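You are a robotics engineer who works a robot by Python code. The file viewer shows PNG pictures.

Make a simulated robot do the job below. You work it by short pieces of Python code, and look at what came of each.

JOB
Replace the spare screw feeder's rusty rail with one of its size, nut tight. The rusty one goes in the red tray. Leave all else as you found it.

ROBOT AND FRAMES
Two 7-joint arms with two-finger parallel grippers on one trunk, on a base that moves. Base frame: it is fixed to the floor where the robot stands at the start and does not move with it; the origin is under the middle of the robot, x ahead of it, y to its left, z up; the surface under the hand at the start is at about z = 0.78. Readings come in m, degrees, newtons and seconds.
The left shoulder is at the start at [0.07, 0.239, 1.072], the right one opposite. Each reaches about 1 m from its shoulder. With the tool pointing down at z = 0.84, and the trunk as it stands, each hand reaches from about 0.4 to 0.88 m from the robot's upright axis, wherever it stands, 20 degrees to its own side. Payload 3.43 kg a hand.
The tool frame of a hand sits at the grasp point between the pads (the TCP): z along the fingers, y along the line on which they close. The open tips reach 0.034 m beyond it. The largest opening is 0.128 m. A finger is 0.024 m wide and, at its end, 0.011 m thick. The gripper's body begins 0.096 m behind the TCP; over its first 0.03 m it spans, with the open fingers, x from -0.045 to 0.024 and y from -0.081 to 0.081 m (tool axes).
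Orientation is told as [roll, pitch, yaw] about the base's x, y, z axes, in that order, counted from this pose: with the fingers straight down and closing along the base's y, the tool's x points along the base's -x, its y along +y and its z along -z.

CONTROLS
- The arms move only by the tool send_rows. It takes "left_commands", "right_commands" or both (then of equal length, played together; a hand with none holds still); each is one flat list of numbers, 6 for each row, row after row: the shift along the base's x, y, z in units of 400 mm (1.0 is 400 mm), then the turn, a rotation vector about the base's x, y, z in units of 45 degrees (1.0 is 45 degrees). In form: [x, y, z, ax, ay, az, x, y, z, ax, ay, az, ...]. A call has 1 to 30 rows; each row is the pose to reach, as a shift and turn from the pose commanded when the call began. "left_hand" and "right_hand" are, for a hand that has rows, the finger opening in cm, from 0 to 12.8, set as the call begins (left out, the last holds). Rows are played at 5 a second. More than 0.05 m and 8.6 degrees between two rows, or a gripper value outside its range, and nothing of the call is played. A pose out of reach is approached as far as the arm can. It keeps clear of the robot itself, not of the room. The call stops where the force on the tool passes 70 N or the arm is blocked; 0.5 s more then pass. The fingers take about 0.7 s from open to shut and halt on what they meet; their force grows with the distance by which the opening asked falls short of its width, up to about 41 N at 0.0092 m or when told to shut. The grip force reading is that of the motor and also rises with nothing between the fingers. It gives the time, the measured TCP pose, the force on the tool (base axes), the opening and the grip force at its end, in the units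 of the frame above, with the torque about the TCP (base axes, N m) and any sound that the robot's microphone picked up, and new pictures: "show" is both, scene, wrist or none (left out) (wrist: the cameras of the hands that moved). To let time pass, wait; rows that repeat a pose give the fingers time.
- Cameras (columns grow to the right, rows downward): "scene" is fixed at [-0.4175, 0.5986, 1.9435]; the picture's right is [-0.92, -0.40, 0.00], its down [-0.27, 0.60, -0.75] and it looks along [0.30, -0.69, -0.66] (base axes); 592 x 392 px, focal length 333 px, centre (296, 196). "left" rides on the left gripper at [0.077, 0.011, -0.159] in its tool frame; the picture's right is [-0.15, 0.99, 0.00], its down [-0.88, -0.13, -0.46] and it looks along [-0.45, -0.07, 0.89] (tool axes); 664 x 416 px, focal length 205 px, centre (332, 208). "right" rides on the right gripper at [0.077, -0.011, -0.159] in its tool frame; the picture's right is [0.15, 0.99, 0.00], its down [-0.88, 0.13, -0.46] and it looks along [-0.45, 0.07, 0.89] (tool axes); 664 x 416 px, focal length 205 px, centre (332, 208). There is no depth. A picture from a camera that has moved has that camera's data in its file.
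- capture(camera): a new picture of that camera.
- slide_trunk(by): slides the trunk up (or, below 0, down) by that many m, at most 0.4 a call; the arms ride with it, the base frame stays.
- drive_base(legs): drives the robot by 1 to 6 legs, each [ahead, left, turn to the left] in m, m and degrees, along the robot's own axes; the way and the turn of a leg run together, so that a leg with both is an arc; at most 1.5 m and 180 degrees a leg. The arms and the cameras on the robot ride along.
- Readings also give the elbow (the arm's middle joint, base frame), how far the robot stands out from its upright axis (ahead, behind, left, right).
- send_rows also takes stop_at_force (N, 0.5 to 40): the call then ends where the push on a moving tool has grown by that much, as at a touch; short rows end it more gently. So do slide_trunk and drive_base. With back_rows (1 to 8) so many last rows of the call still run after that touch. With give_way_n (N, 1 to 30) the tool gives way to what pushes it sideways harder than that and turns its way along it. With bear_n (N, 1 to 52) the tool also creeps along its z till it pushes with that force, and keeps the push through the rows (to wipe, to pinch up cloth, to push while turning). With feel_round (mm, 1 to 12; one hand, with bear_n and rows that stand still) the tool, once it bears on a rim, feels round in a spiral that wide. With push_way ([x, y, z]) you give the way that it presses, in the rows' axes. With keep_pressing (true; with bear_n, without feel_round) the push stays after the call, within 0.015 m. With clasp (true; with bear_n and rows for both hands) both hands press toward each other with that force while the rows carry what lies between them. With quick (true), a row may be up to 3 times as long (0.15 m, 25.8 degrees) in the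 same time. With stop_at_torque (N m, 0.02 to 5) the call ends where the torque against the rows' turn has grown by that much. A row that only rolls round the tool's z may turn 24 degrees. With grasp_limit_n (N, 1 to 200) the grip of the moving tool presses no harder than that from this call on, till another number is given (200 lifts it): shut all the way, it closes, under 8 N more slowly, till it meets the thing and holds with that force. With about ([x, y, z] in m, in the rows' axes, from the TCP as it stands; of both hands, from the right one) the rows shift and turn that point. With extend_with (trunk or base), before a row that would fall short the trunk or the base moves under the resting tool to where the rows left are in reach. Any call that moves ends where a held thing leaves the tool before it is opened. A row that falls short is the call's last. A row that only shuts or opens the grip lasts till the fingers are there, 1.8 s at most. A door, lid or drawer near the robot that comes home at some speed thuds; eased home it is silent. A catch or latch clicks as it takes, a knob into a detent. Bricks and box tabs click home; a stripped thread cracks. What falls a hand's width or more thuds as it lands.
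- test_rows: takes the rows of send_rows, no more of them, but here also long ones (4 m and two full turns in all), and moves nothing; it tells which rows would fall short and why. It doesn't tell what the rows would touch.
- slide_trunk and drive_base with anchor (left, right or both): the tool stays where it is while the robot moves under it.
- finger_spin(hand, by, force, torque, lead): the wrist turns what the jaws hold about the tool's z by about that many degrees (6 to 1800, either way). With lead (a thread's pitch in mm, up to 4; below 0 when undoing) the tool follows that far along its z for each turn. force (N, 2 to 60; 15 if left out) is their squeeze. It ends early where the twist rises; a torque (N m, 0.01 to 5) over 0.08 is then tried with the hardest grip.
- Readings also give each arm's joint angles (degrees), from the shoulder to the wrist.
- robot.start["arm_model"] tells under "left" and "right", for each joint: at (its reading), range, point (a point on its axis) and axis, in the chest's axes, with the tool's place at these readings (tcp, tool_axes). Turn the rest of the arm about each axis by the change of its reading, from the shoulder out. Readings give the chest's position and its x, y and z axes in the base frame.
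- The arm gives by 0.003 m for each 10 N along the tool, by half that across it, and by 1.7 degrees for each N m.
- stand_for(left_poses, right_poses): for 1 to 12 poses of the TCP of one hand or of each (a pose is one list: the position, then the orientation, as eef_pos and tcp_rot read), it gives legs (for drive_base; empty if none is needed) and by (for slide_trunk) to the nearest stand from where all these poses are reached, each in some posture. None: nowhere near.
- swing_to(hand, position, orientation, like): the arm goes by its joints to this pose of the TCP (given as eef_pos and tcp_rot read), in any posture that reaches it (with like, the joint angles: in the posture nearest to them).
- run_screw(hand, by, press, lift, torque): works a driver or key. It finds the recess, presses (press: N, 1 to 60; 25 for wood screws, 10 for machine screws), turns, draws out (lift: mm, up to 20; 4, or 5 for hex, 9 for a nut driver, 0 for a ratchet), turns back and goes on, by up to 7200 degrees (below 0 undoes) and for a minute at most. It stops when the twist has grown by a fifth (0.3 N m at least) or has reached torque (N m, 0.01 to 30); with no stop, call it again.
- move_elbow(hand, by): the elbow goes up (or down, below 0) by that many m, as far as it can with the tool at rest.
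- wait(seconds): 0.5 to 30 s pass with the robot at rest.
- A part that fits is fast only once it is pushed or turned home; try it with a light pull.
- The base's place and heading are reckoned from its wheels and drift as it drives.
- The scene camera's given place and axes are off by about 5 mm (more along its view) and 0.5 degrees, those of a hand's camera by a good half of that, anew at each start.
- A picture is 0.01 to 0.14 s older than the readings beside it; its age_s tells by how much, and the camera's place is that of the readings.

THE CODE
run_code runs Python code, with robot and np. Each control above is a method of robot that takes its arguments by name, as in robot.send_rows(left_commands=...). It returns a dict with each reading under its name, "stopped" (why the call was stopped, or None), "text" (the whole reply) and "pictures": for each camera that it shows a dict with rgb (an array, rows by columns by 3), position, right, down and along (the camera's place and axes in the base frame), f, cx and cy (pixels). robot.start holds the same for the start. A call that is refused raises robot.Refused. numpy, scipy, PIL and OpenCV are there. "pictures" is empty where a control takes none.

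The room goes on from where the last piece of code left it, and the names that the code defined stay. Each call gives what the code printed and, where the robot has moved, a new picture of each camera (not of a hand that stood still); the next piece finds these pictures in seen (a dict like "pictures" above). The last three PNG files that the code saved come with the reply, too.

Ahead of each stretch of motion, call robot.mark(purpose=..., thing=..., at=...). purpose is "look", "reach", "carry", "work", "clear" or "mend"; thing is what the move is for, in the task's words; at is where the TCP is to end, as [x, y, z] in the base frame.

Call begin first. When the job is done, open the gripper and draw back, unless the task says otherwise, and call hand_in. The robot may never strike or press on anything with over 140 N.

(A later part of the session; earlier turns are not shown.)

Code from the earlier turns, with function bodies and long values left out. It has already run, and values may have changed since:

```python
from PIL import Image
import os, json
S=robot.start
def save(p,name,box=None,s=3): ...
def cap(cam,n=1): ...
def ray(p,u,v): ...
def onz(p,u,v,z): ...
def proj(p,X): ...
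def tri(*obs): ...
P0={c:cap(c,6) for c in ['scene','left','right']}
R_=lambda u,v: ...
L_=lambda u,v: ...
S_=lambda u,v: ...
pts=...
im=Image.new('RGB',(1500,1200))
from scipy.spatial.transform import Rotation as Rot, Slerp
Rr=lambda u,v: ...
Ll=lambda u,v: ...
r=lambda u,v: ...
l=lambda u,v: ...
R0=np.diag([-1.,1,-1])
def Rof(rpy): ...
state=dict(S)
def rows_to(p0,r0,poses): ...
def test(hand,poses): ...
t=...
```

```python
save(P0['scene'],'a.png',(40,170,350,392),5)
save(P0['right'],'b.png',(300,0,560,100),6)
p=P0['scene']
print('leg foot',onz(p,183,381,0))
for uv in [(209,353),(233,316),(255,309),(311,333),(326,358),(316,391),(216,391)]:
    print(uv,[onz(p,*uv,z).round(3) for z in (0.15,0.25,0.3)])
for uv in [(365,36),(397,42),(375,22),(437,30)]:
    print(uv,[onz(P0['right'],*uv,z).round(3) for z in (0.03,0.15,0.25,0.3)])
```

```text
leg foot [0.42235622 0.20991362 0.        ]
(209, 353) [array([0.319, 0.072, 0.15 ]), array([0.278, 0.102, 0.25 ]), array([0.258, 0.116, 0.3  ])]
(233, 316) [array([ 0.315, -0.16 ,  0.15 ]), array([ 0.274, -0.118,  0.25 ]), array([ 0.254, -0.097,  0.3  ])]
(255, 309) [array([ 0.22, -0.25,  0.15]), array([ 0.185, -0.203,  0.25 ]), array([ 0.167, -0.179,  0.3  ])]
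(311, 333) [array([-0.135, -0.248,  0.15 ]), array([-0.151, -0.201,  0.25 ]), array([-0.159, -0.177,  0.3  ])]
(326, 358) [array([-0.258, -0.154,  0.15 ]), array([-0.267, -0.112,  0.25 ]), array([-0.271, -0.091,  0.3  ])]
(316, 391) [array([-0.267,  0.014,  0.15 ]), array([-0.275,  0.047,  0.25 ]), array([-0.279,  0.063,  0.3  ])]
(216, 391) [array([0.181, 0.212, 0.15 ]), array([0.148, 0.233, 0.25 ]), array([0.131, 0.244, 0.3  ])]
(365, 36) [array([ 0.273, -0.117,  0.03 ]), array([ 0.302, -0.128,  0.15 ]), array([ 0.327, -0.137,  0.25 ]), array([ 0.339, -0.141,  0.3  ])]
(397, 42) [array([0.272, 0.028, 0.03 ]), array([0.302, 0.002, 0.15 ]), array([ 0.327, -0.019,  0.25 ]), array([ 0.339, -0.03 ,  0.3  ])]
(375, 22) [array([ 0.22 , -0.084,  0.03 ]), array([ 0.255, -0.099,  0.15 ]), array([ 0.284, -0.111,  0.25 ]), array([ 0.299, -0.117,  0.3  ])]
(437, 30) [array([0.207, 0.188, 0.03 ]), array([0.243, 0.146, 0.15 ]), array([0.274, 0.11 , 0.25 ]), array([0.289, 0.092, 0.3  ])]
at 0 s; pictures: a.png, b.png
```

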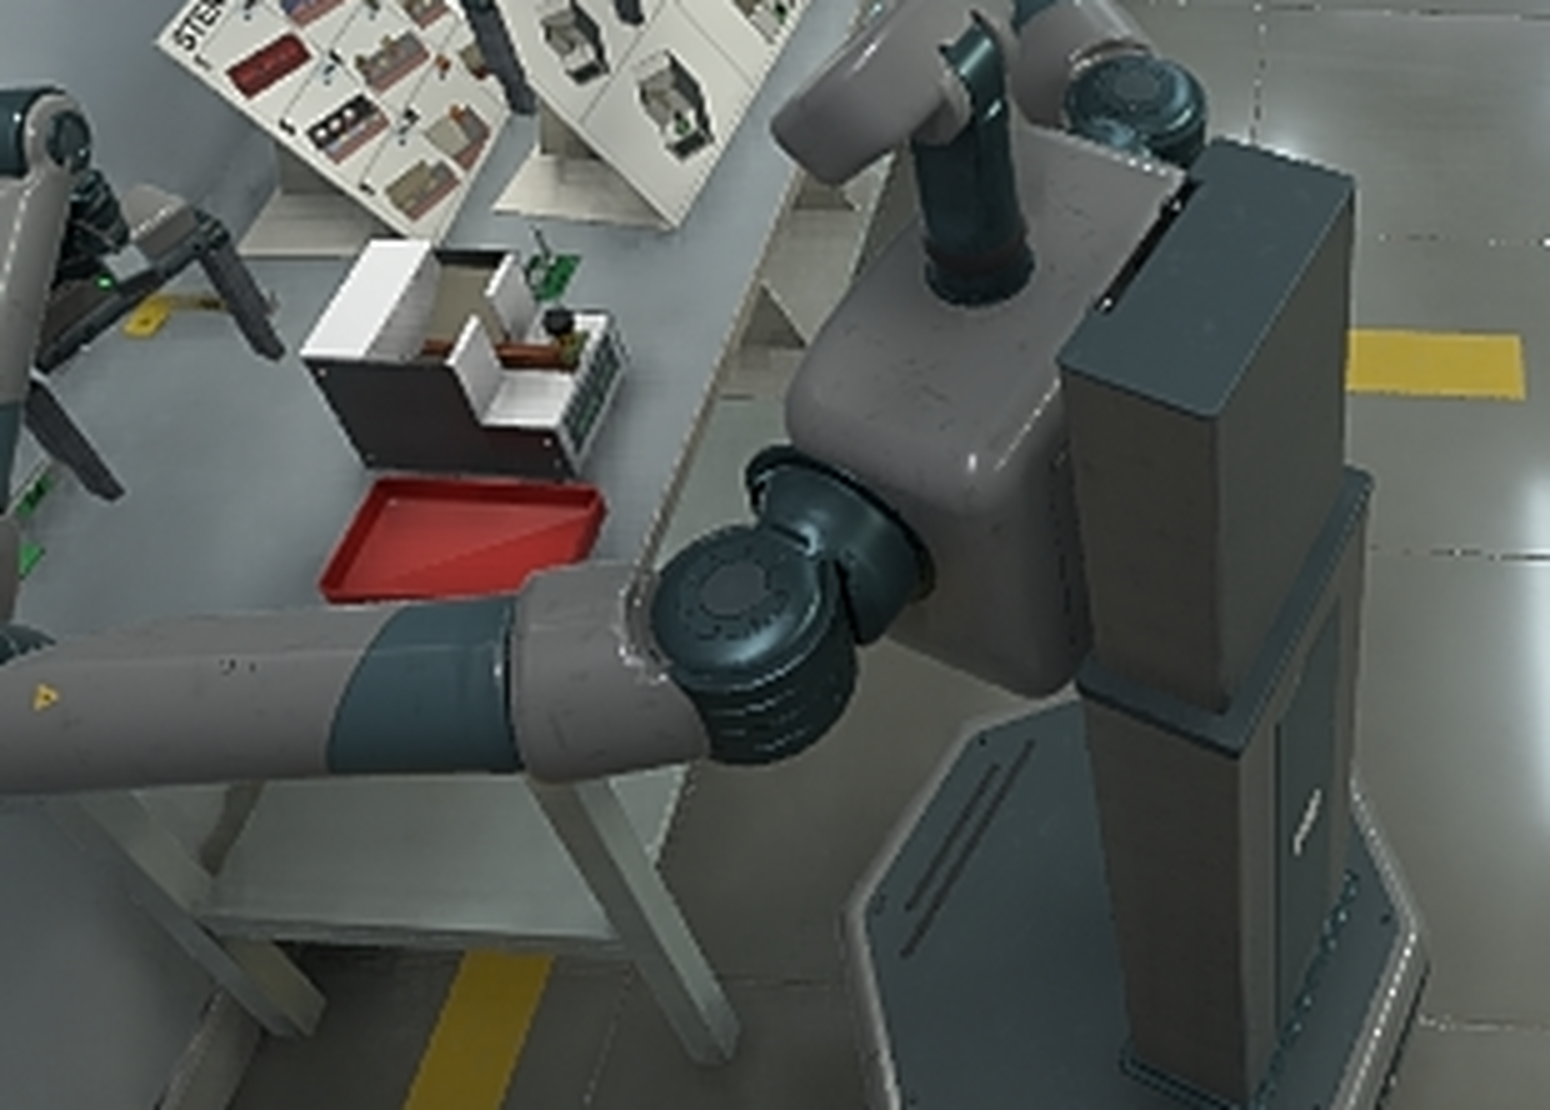

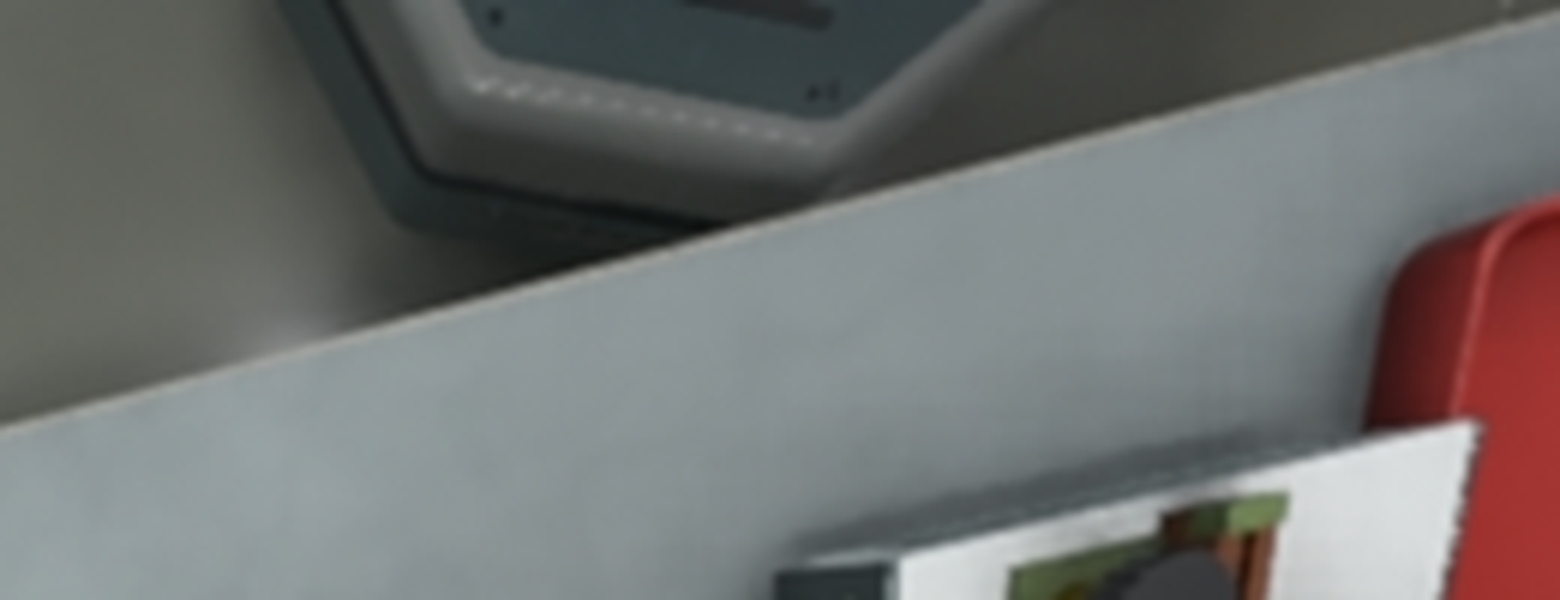

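```python
for dx in (0.04,0.05,0.06):
    sh=lambda L:[(np.array(p)-[dx,0,0],r) for p,r in L]
    print(dx)
    test('right',sh([([0.523,-0.016,0.97],[0,0,21]),([0.523,-0.016,0.907],[0,0,21]),([0.523,-0.016,0.907],[0,0,110]),([0.523,-0.016,0.907],[0,0,21]),([0.523,-0.016,0.907],[0,0,-60])]))
    test('left',sh([([0.535,0.014,0.97],[0,0,21]),([0.535,0.014,0.888],[0,0,21]),([0.535,0.014,0.99],[0,0,21]),([0.48,0.15,0.99],[0,0,21]),([0.48,0.15,0.83],[0,0,21]),([0.5,0.2,0.92],[0,0,10]),([0.855,0.28,0.90],[0,0,-72]),([0.855,0.28,0.82],[0,0,-72]),([0.855,0.28,0.90],[0,0,-72]),([0.535,0.014,1.0],[0,0,21])]))
```

```text
0.04
right hand would fall short: row 3, 4 (row 3: joint 7 at its end (1 is at the shoulder); short by 0.0 m and 20.0 degrees; another posture of the arm reaches the last pose; with extend_with the robot looks for a place from which the rows are in reach)
every row is in reach
0.05
right hand would fall short: row 3, 4 (row 3: joint 6, 7 at its end (1 is at the shoulder); short by 0.002 m and 19.0 degrees; another posture of the arm reaches the last pose; with extend_with the robot looks for a place from which the rows are in reach)
every row is in reach
0.06
right hand would fall short: row 3, 4 (row 3: joint 6, 7 at its end (1 is at the shoulder); short by 0.001 m and 17.0 degrees; another posture of the arm reaches the last pose; with extend_with the robot looks for a place from which the rows are in reach)
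every row is in reach
at 0 s; pictures: scene
```

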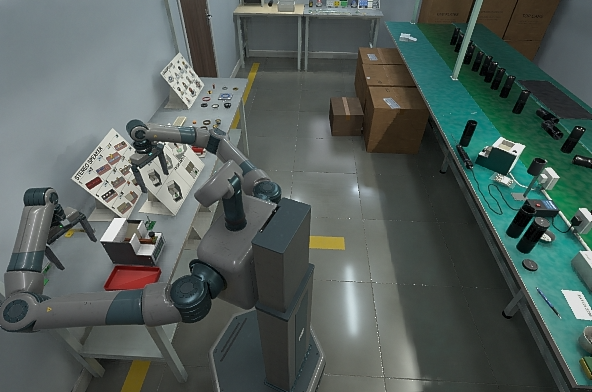

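```python
cmd={}
def upd(r,resync=()):
    global state
    state={**state,**{k:v for k,v in r.items() if k!='pictures'}}
    for h in resync: cmd[h]=(np.array(state[h+'_eef_pos'],float),Rof(state[h+'_tcp_rot']))
    return r
def brief(r,hands=('left','right')):
    print('t',r.get('time_s'),'stopped:',r['stopped'])
    for h in hands:
        if h+'_eef_pos' in r: print(' ',h,r[h+'_eef_pos'],r[h+'_tcp_rot'],'F',r[h+'_ft_force'],'T',r[h+'_ft_torque'],'w',r[h+'_width'],'g',r[h+'_grasp_force'],'q',r.get(h+'_joint angles'))
    for k in r:
        if 'sound' in k or 'heard' in k or 'mean' in k: print('  ',k,r[k])
robot.mark(purpose='reach',thing="screw feeder's nut",at=[0.523,-0.016,0.907])
r=upd(robot.drive_base(legs=[[0.05,0,0]]),('left','right'))
print(r['text'])
```

```text
time_s: 1.7
left_eef_pos: [0.666, 0.2164, 1.0053]
left_tcp_rot: [0.0, 0.1, -0.1]
left_ft_force: [0.0, 0.8, -0.5]
left_ft_torque: [0.0, 0.0, 0.0]
left_width: 0.1279
left_grasp_force: 0.0
left_joint angles: [91.9, 35.7, -65.4, 95.3, 94.0, -115.3, 60.8]
left_elbow: [0.4858, 0.4629, 1.0963]
right_eef_pos: [0.6776, -0.2103, 1.0166]
right_tcp_rot: [0.0, 0.1, 0.1]
right_ft_force: [-0.6, -0.7, -0.1]
right_ft_torque: [-0.01, -0.03, -0.01]
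right_width: 0.128
right_grasp_force: 0.1
right_joint angles: [93.7, 34.0, -66.5, 91.7, -86.0, 115.3, -120.8]
right_elbow: [0.4906, -0.4541, 1.1097]
trunk travel left (down, up): [-0.553, 0.387]
robot x, y, heading: [0.0494, 0.0012, -0.1]
stands out: [0.684, 0.299, 0.55, 0.539]
chest position: [0.0544, -0.0009, 1.0724]
chest axes: [[1.0, 0.0, -0.0042], [0.0, 1.0, 0.0], [0.0042, 0.0, 1.0]]
at 2 s; pictures: scene, right, left
```

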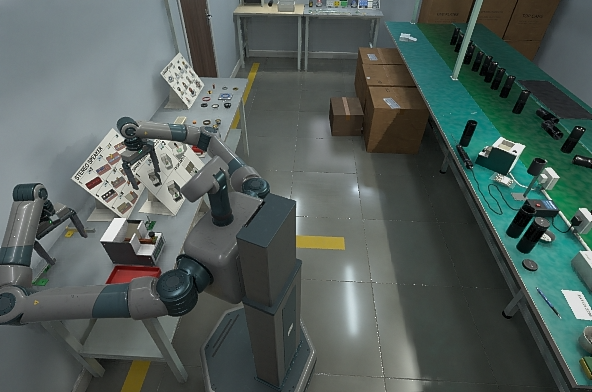

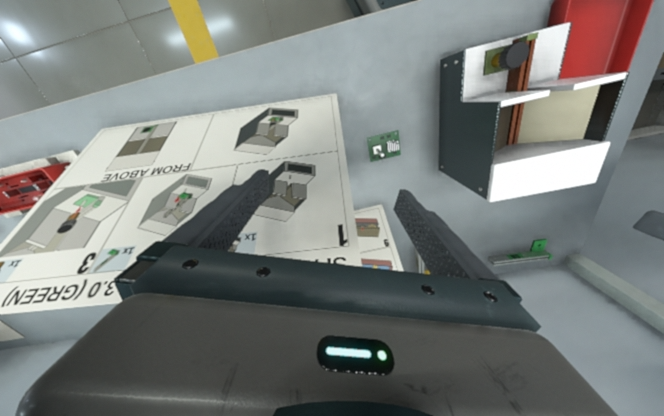

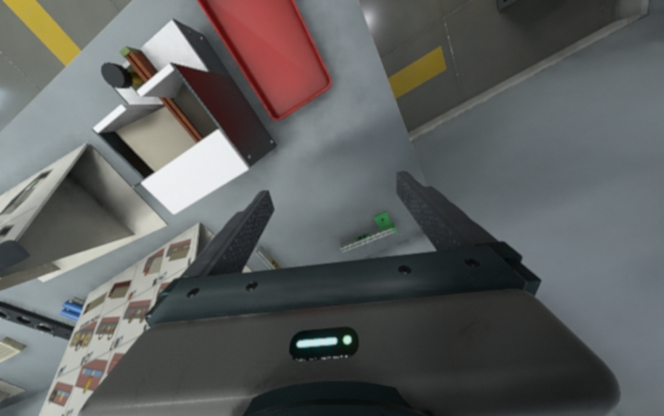

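```python
P1={c:cap(c,6) for c in ['scene','left','right']}
im=Image.fromarray(P1['right']['rgb']).crop((0,80,400,330)).rotate(180); im.resize((1600,1000),Image.LANCZOS).save('a.png')
def multi(name,items,s,cols=1):
    ims=[Image.fromarray(p['rgb']).crop(b) for p,b in items]
    ims=[i.resize((int(i.width*s),int(i.height*s)),Image.LANCZOS) for i in ims]
    w,h=ims[0].size; n=len(ims); im=Image.new('RGB',(w*cols,h*((n+cols-1)//cols)))
    for k,i in enumerate(ims): im.paste(i,((k%cols)*w,(k//cols)*h))
    im.save(name)
multi('b.png',[(P1['right'],(470,225,570,275)),(P1['left'],(320,205,420,255))],14)
multi('c.png',[(P1['right'],(475,20,555,100)),(P1['left'],(90,30,170,110))],10,2)
```

```text
at 2 s; pictures: a.png, b.png, c.png
```

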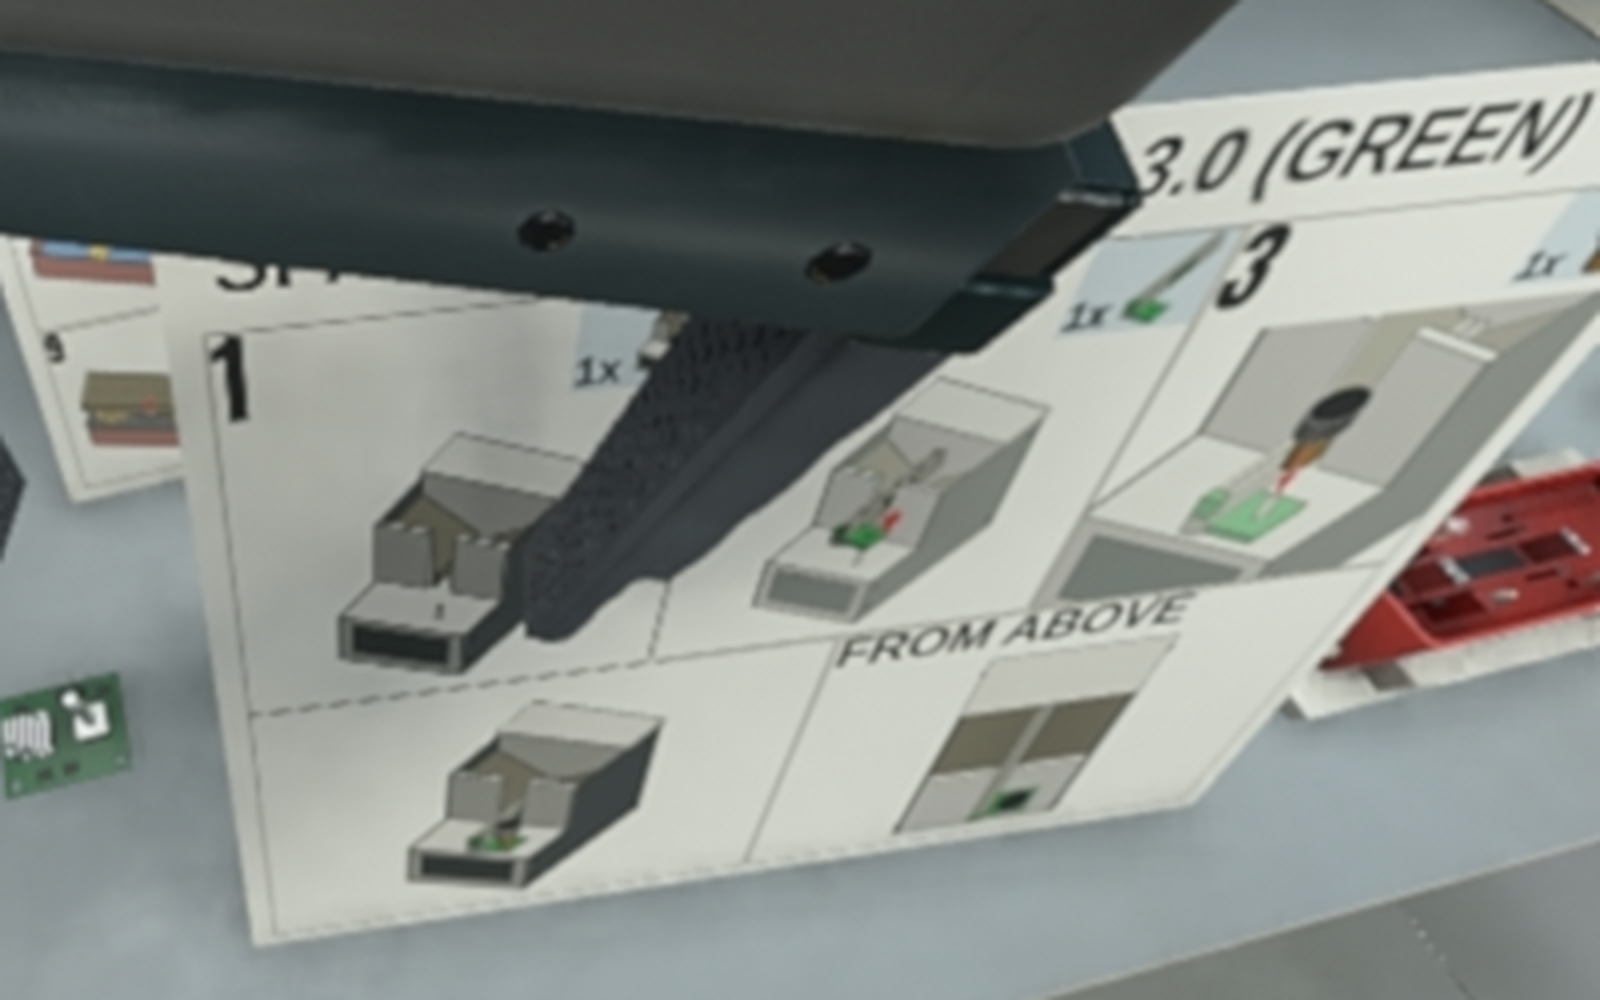

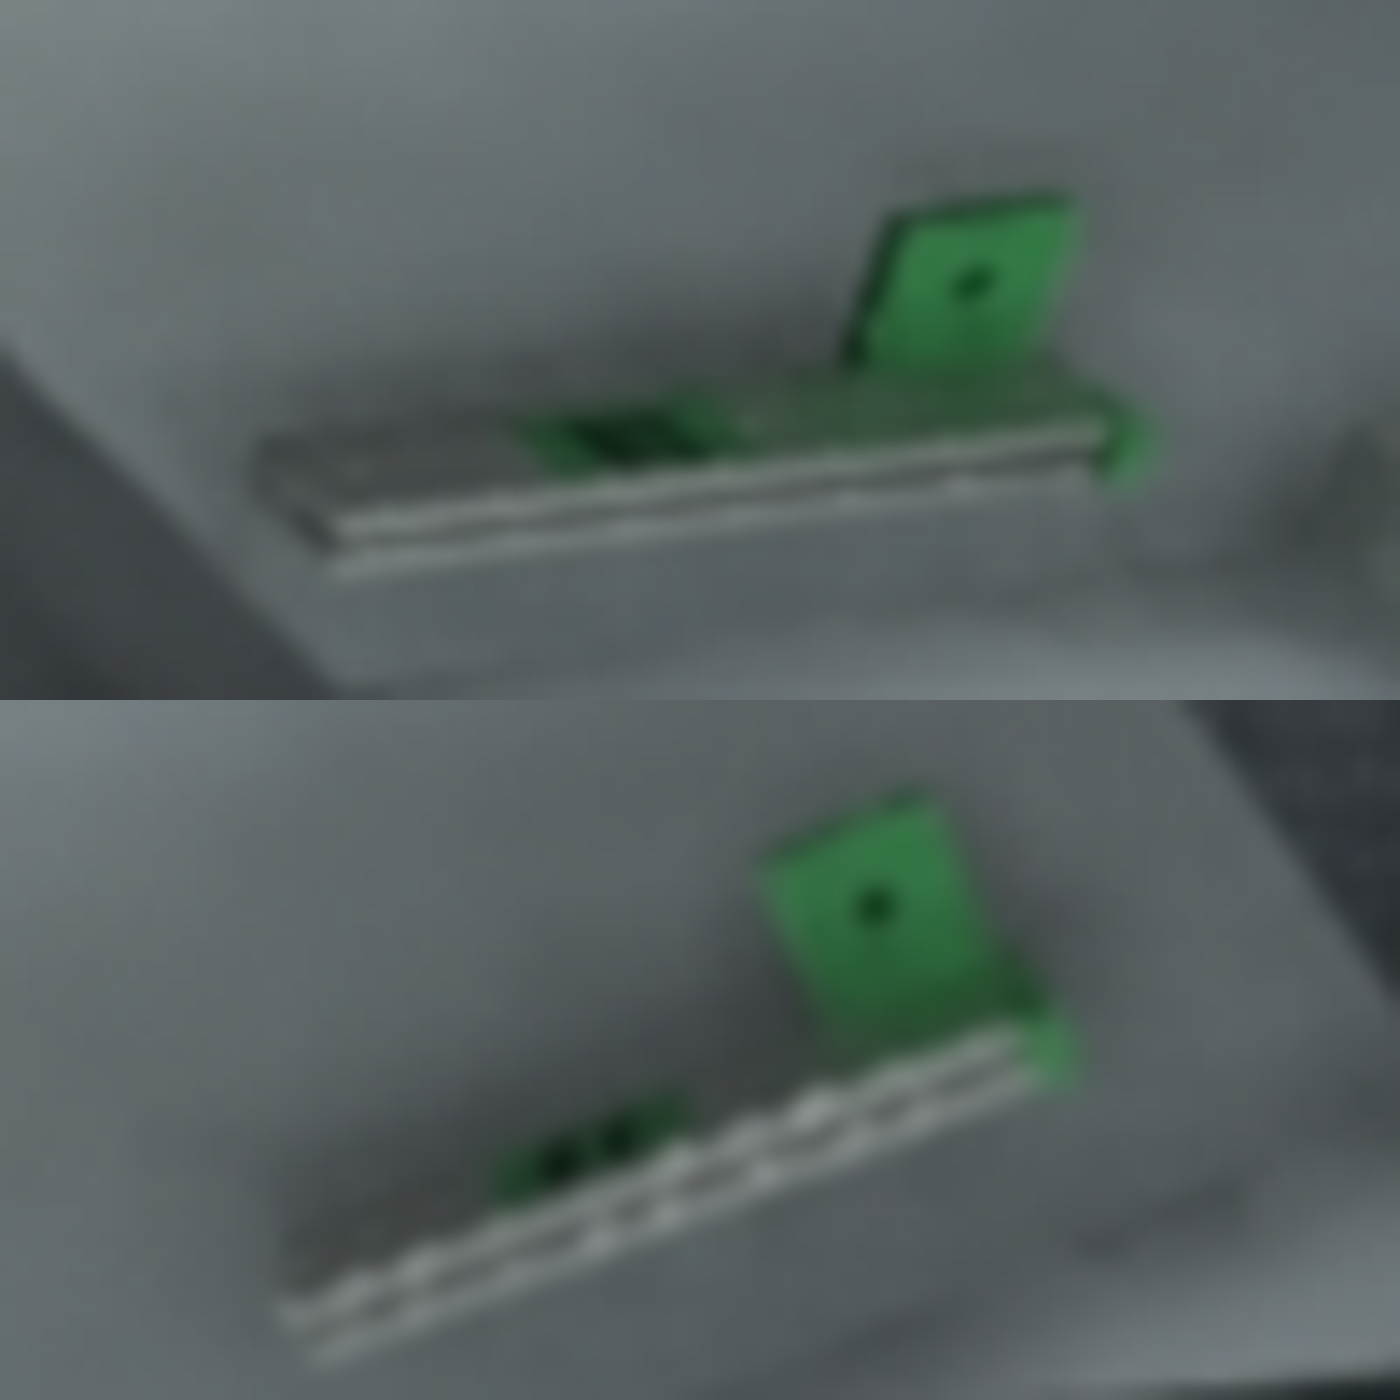

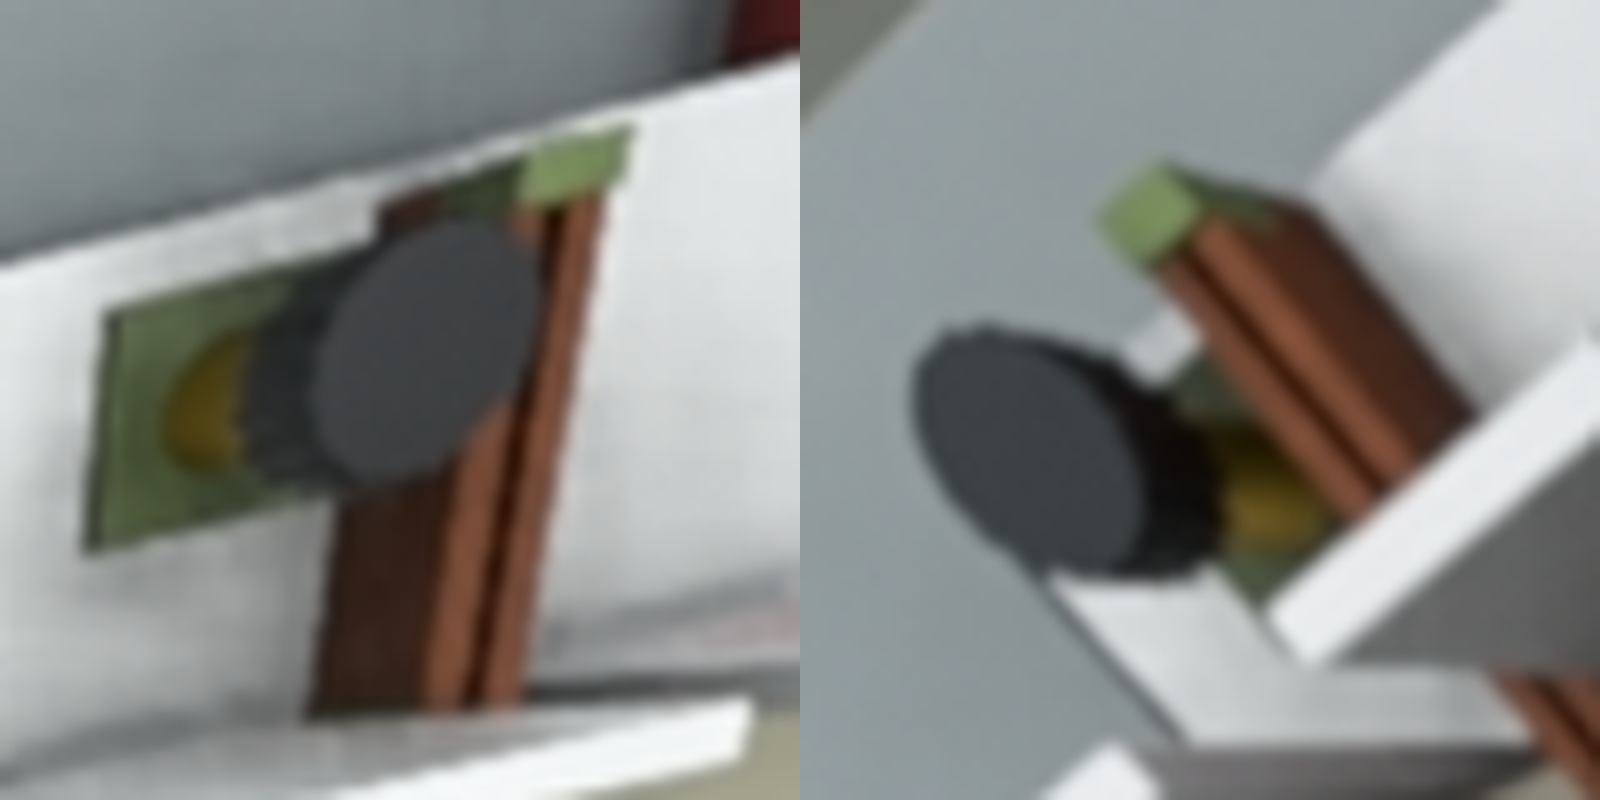

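```python
from scipy.interpolate import PchipInterpolator
def plan(hand,wps,vmax=0.04,wmax=7.0,n=None,nmin=3):
    p0,r0=cmd[hand]
    P=[p0]+[np.array(p,float) for p,_ in wps]
    Rs=[r0]+[(r if isinstance(r,Rot) else Rof(r)) for _,r in wps]
    V=[(r*r0.inv()).as_rotvec(degrees=True) for r in Rs]
    seg=[max(np.linalg.norm(P[i+1]-P[i])/vmax,np.linalg.norm(V[i+1]-V[i])/wmax,1e-3) for i in range(len(P)-1)]
    s=np.r_[0,np.cumsum(seg)]
    f=PchipInterpolator(s,np.c_[np.array(P),np.array(V)])
    ss=np.linspace(0,s[-1],600);X=f(ss);d=np.diff(X,axis=0)
    c=np.r_[0,np.cumsum(np.maximum(np.linalg.norm(d[:,:3],axis=1)/vmax,np.linalg.norm(d[:,3:],axis=1)/wmax)+1e-9)]
    if n is None: n=min(30,max(nmin,int(np.ceil(c[-1]))+3))
    w=np.minimum(1,np.minimum((np.arange(n)+0.8)/3,(n-np.arange(n)-0.4)/3))
    t=np.cumsum(w)/w.sum()*c[-1]
    Y=f(np.interp(t,c,ss))
    return [(y[:3],Rot.from_rotvec(y[3:],degrees=True)*r0) for y in Y]
def move(left=None,right=None,vmax=0.04,wmax=7.0,hold=0,nmin=3,dry=False,**kw):
    W={h:w for h,w in (('left',left),('right',right)) if w}
    n=max(len(plan(h,w,vmax,wmax,nmin=nmin)) for h,w in W.items())
    pl={h:plan(h,w,vmax,wmax,n) for h,w in W.items()}
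    args={h+'_commands':rows_to(*cmd[h],p+[p[-1]]*hold) for h,p in pl.items()}
    if dry:
        print(n,robot.test_rows(**args)['text']); return pl
    r=upd(robot.send_rows(**args,**kw))
    for h in pl:
        if r['stopped'] or 'bear_n' in kw or 'give_way_n' in kw: upd(r,(h,))
        else: cmd[h]=pl[h][-1]
    brief(r,tuple(pl)); return r
print(tri((P1['right'],475+42.7,20+35.3),(P1['left'],90+22.8,30+45.5)))
r=move(right=[([0.545,-0.045,0.99],[0,0,18]),([0.523,-0.016,0.95],[0,0,21])],right_hand=4.0)
print(r['text'])
```

```text
(array([ 0.52549421, -0.0149791 ,  0.8841528 ]), [array([ 0.1, -0.1]), array([0.1, 0.1])])
t 4.6 stopped: None
  right [0.523, -0.0161, 0.9503] [0.2, 0.1, 21.0] F [-0.4, 0.5, 0.7] T [0.0, 0.03, 0.05] w 0.0395 g 0.0 q [102.4, 19.8, -85.5, 115.3, -75.9, 92.6, -104.8]
time_s: 4.6
left_eef_pos: [0.6662, 0.2171, 1.0037]
left_tcp_rot: [0.0, 0.1, 0.0]
left_ft_force: [-0.4, 0.1, 0.3]
left_ft_torque: [0.0, 0.0, 0.0]
left_width: 0.1279
left_grasp_force: 0.3
left_joint angles: [91.8, 35.7, -65.5, 95.2, 94.0, -115.3, 60.8]
left_elbow: [0.4858, 0.4629, 1.0963]
right_eef_pos: [0.523, -0.0161, 0.9503]
right_tcp_rot: [0.2, 0.1, 21.0]
right_ft_force: [-0.4, 0.5, 0.7]
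right_ft_torque: [0.0, 0.03, 0.05]
right_width: 0.0395
right_grasp_force: 0.0
right_joint angles: [102.4, 19.8, -85.5, 115.3, -75.9, 92.6, -104.8]
right_elbow: [0.5241, -0.353, 1.1625]
right joints allow a turn about the tool's z of: [320.0, -70.0]
trunk travel left (down, up): [-0.553, 0.387]
robot x, y, heading: [0.0494, 0.0012, -0.1]
stands out: [0.672, 0.299, 0.55, 0.416]
chest position: [0.0545, 0.0008, 1.072]
chest axes: [[1.0, 0.0, -0.0045], [0.0, 1.0, -0.0007], [0.0045, 0.0007, 1.0]]
at 5 s; pictures: scene, right
```

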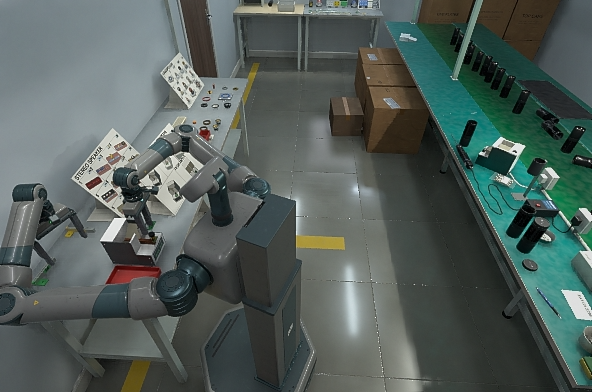

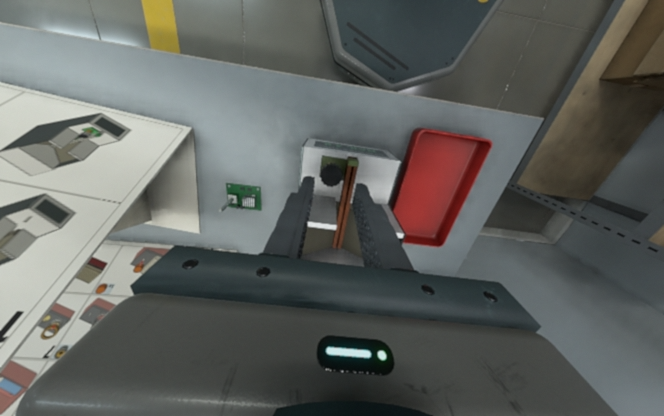

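```python
from PIL import ImageDraw
def tool(h,st=None):
    st=st or state
    return np.array(st[h+'_eef_pos'],float),Rof(st[h+'_tcp_rot']).as_matrix()@R0
def snap(cams=('left','right'),n=6):
    d={c:cap(c,n) for c in cams}; d['st']=dict(state); return d
def tips(h,st=None):
    st=st or state
    p,R=tool(h,st);w=st[h+'_width']/2
    return [p+R@np.array([sx*0.012,sy*(w+t),0.034]) for sy in(-1,1) for t in (0,0.011) for sx in(-1,1)]
def view(p,box,s,pts=(),lines=(),col='red'):
    im=Image.fromarray(p['rgb']).crop(box); im=im.resize((int(im.width*s),int(im.height*s)),Image.BICUBIC)
    d=ImageDraw.Draw(im)
    T=lambda X:(proj(p,X)-box[:2])*s
    for X in pts:
        u,v=T(X); d.ellipse([u-3,v-3,u+3,v+3],fill=col)
    for Ln in lines: d.line([tuple(T(X)) for X in Ln],fill='cyan',width=1)
    return im
def circ(c,r,n=48): return [np.array(c)+r*np.array([np.cos(a),np.sin(a),0]) for a in np.linspace(0,2*np.pi,n)]
def gam(p,g=0.6):
    q=dict(p);q['rgb']=(255*(p['rgb']/255.)**g).astype(np.uint8);return q
P2=snap()
K=np.array([0.5255,-0.015,0.884])
view(gam(P2['right']),(290,130,390,230),12,tips('right')+[K],[circ(K,0.0125)]).save('a.png')
view(gam(P2['left']),(20,10,180,130),9,tips('right')+[K],[circ(K,0.0125)]).save('b.png')
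```

```text
at 5 s; pictures: a.png, b.png
```

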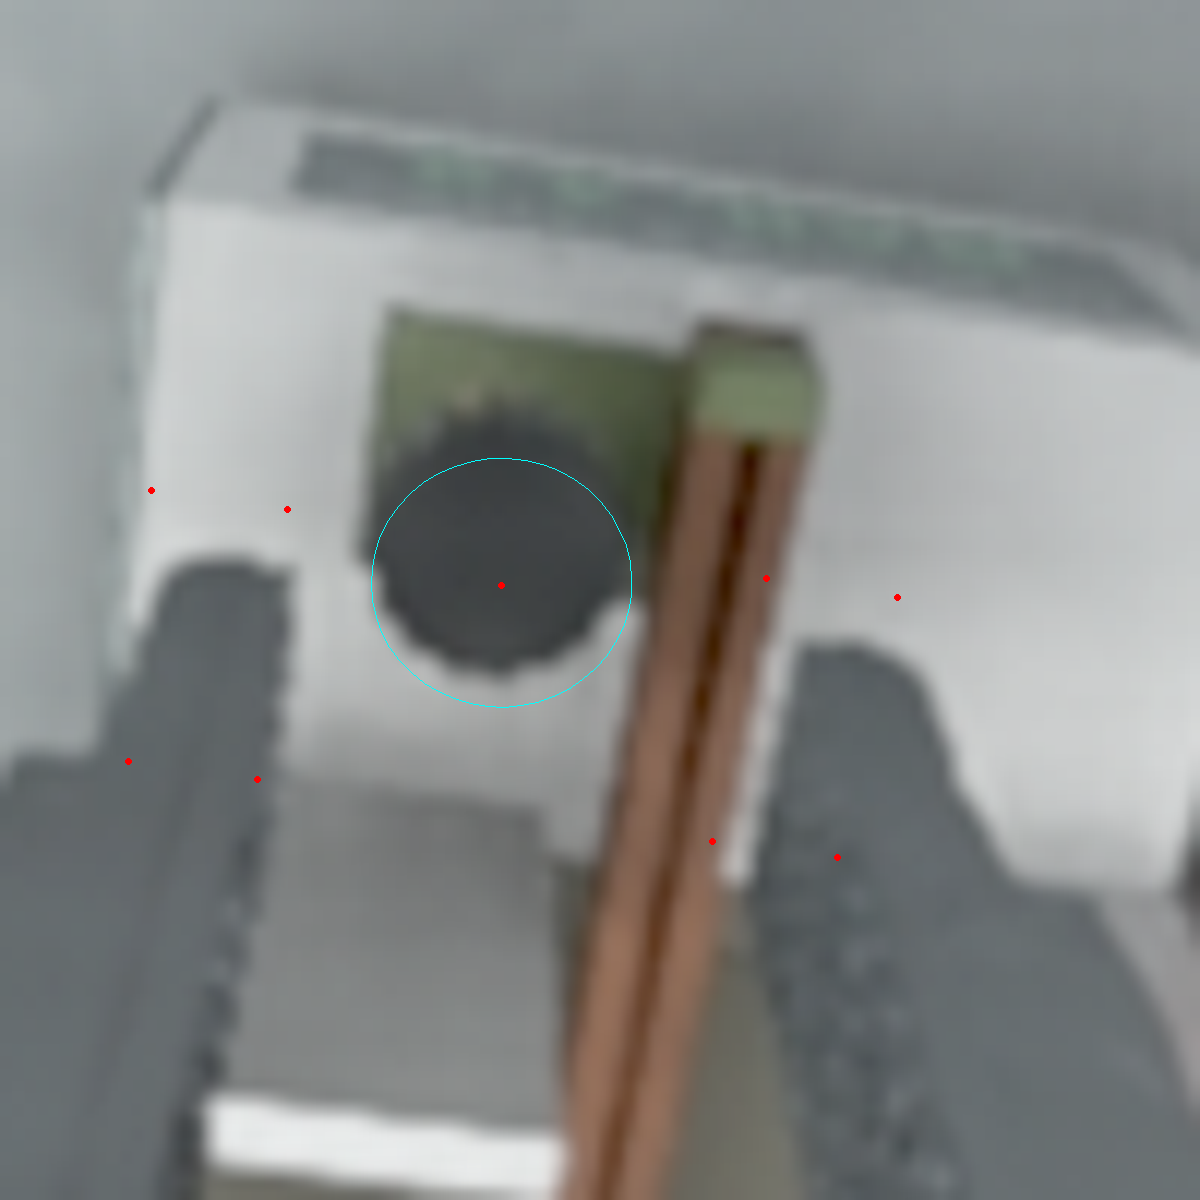

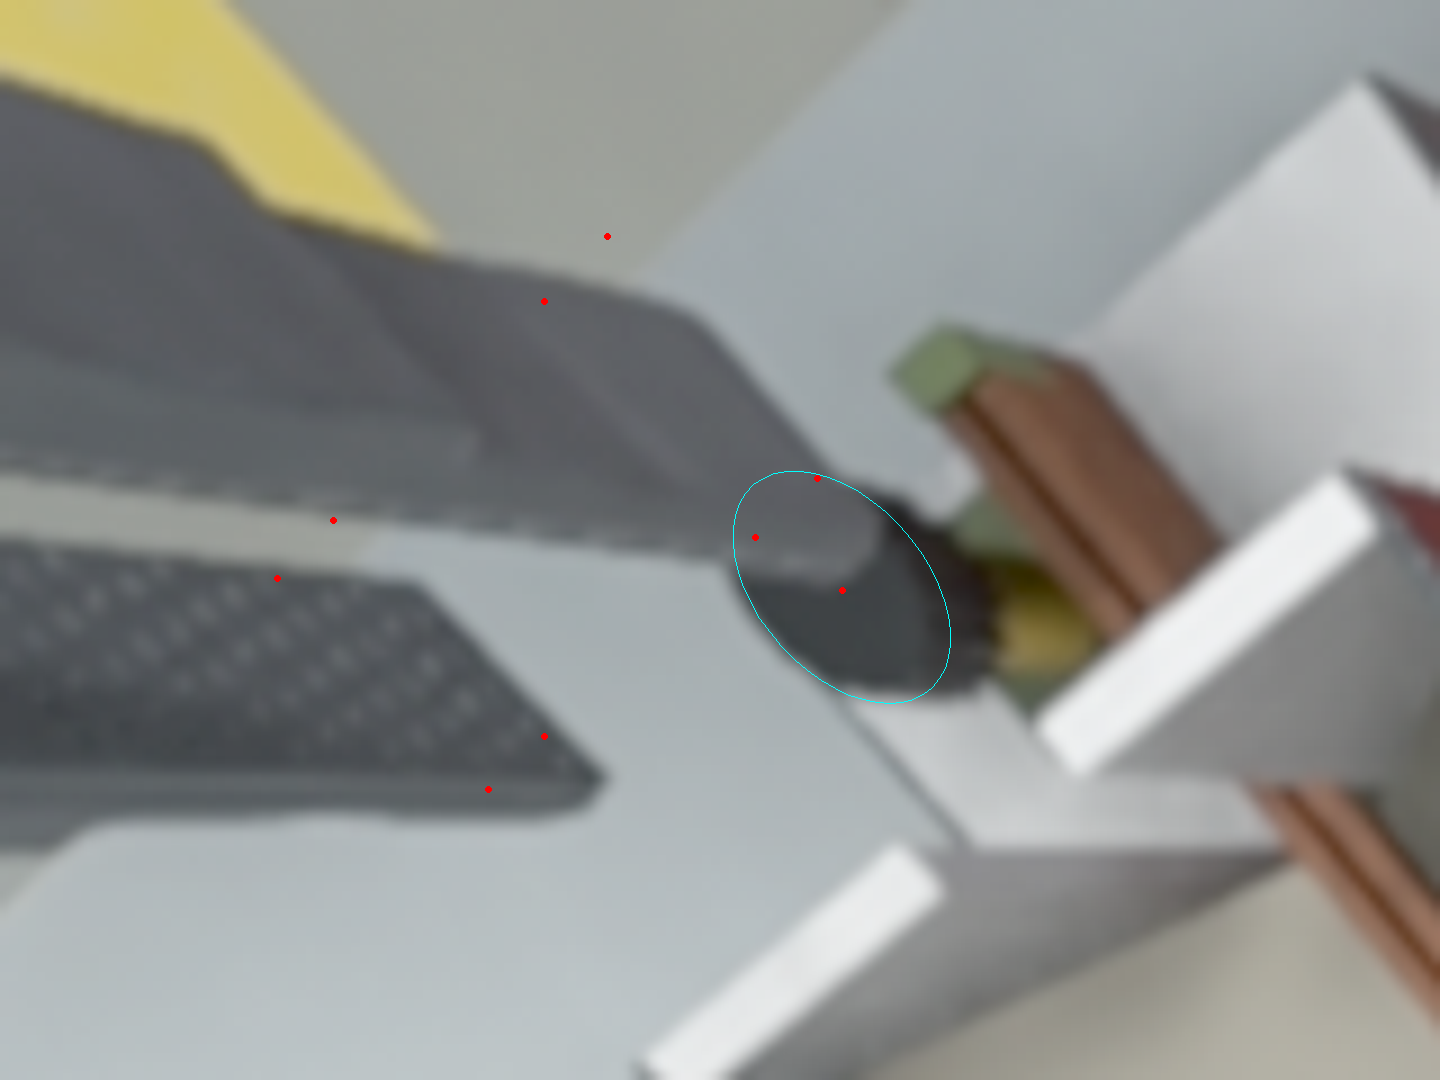

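```python
def tile(ims,cols,name):
    w=max(i.width for i in ims);h=max(i.height for i in ims); n=len(ims); im=Image.new('RGB',(w*cols,h*((n+cols-1)//cols)))
    for k,i in enumerate(ims): im.paste(i,((k%cols)*w,(k//cols)*h))
    im.save(name)
tile([view(gam(P0['right']),(240,160,290,210),14,tips('right',S)),view(gam(P0['right']),(380,175,430,225),14,tips('right',S)),
      view(gam(P2['left']),(240,175,290,225),14,tips('left')),view(gam(P2['left']),(380,160,430,210),14,tips('left'))],2,'a.png')
tile([view(gam(P0['right'],0.45),(110,230,550,340),3.6),view(gam(P0['left'],0.45),(110,230,550,340),3.6)],1,'b.png')
for h in('left','right'):
    p,R=tool(h); c=P2[h]
    print(h,R.T@(c['position']-p),R.T@c['right'],R.T@c['down'],R.T@c['along'])
```

```text
left [ 0.07607704  0.0116     -0.15866746] [-1.45600651e-01  9.89400000e-01  2.45879428e-04] [-0.8810075  -0.1296     -0.45483834] [-0.4499551  -0.0665      0.89061604]
right [ 0.07414105 -0.01104463 -0.15921036] [0.14675662 0.98919554 0.00100908] [-0.88034929  0.13112149 -0.45588227] [-0.45097907  0.06602563  0.89005014]
at 5 s; pictures: a.png, b.png
```

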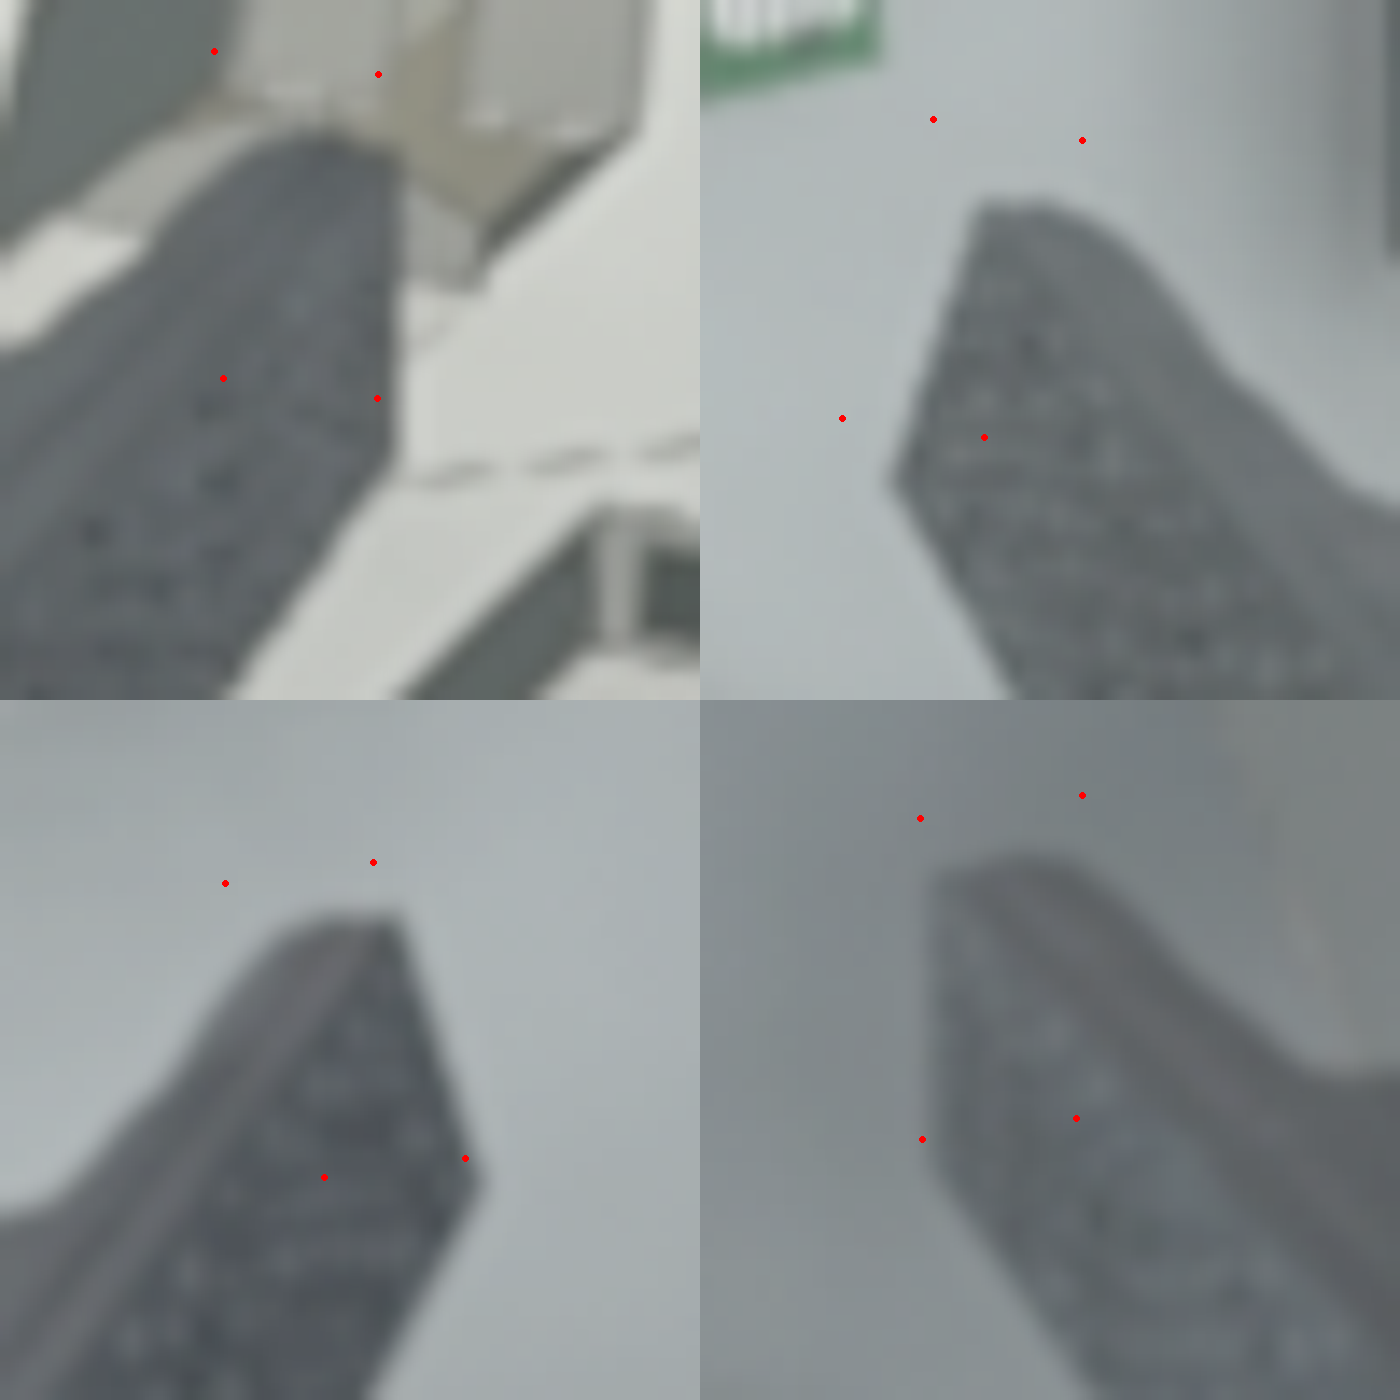

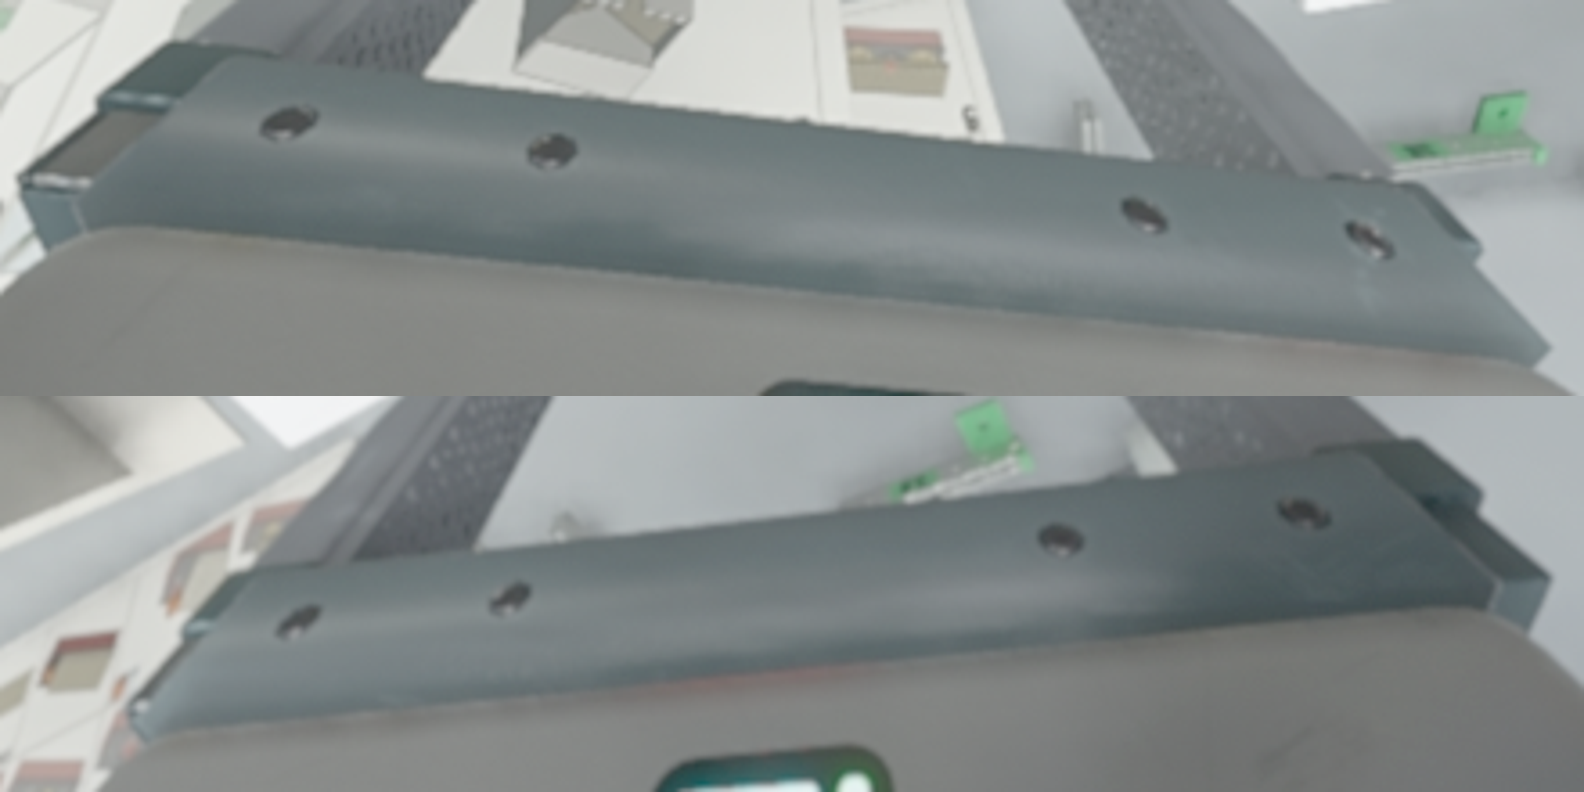

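```python
P0['st']=dict(S)
P1['st']={**S,'left_eef_pos':[0.666,0.2164,1.0053],'left_tcp_rot':[0,0.1,-0.1],'right_eef_pos':[0.6776,-0.2103,1.0166],'right_tcp_rot':[0,0.1,0.1]}
np.set_printoptions(precision=4,suppress=True,linewidth=160)
for P in (P0,P1,P2):
  for h in('left','right'):
    p,R=tool(h,P['st']); c=P[h]
    print(h,c['position'],R.T@(c['position']-p),R.T@c['right'],R.T@c['down'],R.T@c['along'])
for i in range(3):
    c=robot.capture(camera='right'); print(c.keys(),c['text'],c['pictures']['right']['position'])
print(os.listdir('pics')[:10])
```

```text
left [0.5396 0.229  1.162 ] [ 0.0779  0.0124 -0.1553] [-0.1456  0.9894 -0.0006] [-0.8806 -0.1298 -0.4558] [-0.451  -0.0658  0.8901]
right [ 0.5545 -0.2213  1.1756] [ 0.0735 -0.0101 -0.1593] [0.144  0.9896 0.0004] [-0.8808  0.1283 -0.4557] [-0.451   0.0652  0.8901]
left [0.5894 0.2284 1.1624] [ 0.0769  0.0119 -0.157 ] [-0.1428  0.9898 -0.0019] [-0.8805 -0.128  -0.4565] [-0.4521 -0.0634  0.8897]
right [ 0.6047 -0.2194  1.1758] [ 0.0732 -0.009  -0.1591] [0.1435 0.9897 0.0024] [-0.8794  0.1286 -0.4583] [-0.454   0.0637  0.8888]
left [0.5904 0.2287 1.1625] [ 0.0761  0.0116 -0.1587] [-0.1456  0.9894  0.0002] [-0.881  -0.1296 -0.4548] [-0.45   -0.0665  0.8906]
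right [ 0.4582 -0.0534  1.1096] [ 0.0741 -0.011  -0.1592] [0.1468 0.9892 0.001 ] [-0.8803  0.1311 -0.4559] [-0.451   0.066   0.8901]
dict_keys(['stopped', 'text', 'taken', 'pictures']) taken [ 0.4582 -0.0534  1.1096]
dict_keys(['stopped', 'text', 'taken', 'pictures']) taken [ 0.4582 -0.0534  1.1096]
dict_keys(['stopped', 'text', 'taken', 'pictures']) taken [ 0.4582 -0.0534  1.1096]
['001_scene.png', '054_left.png', '032_left.json', '014_right.json', '001_right.png', '025_left.png', '015_right.json', '016_right.json', '054_scene.json', '060_left.json']
at 5 s; pictures: none, as the robot has not moved
```

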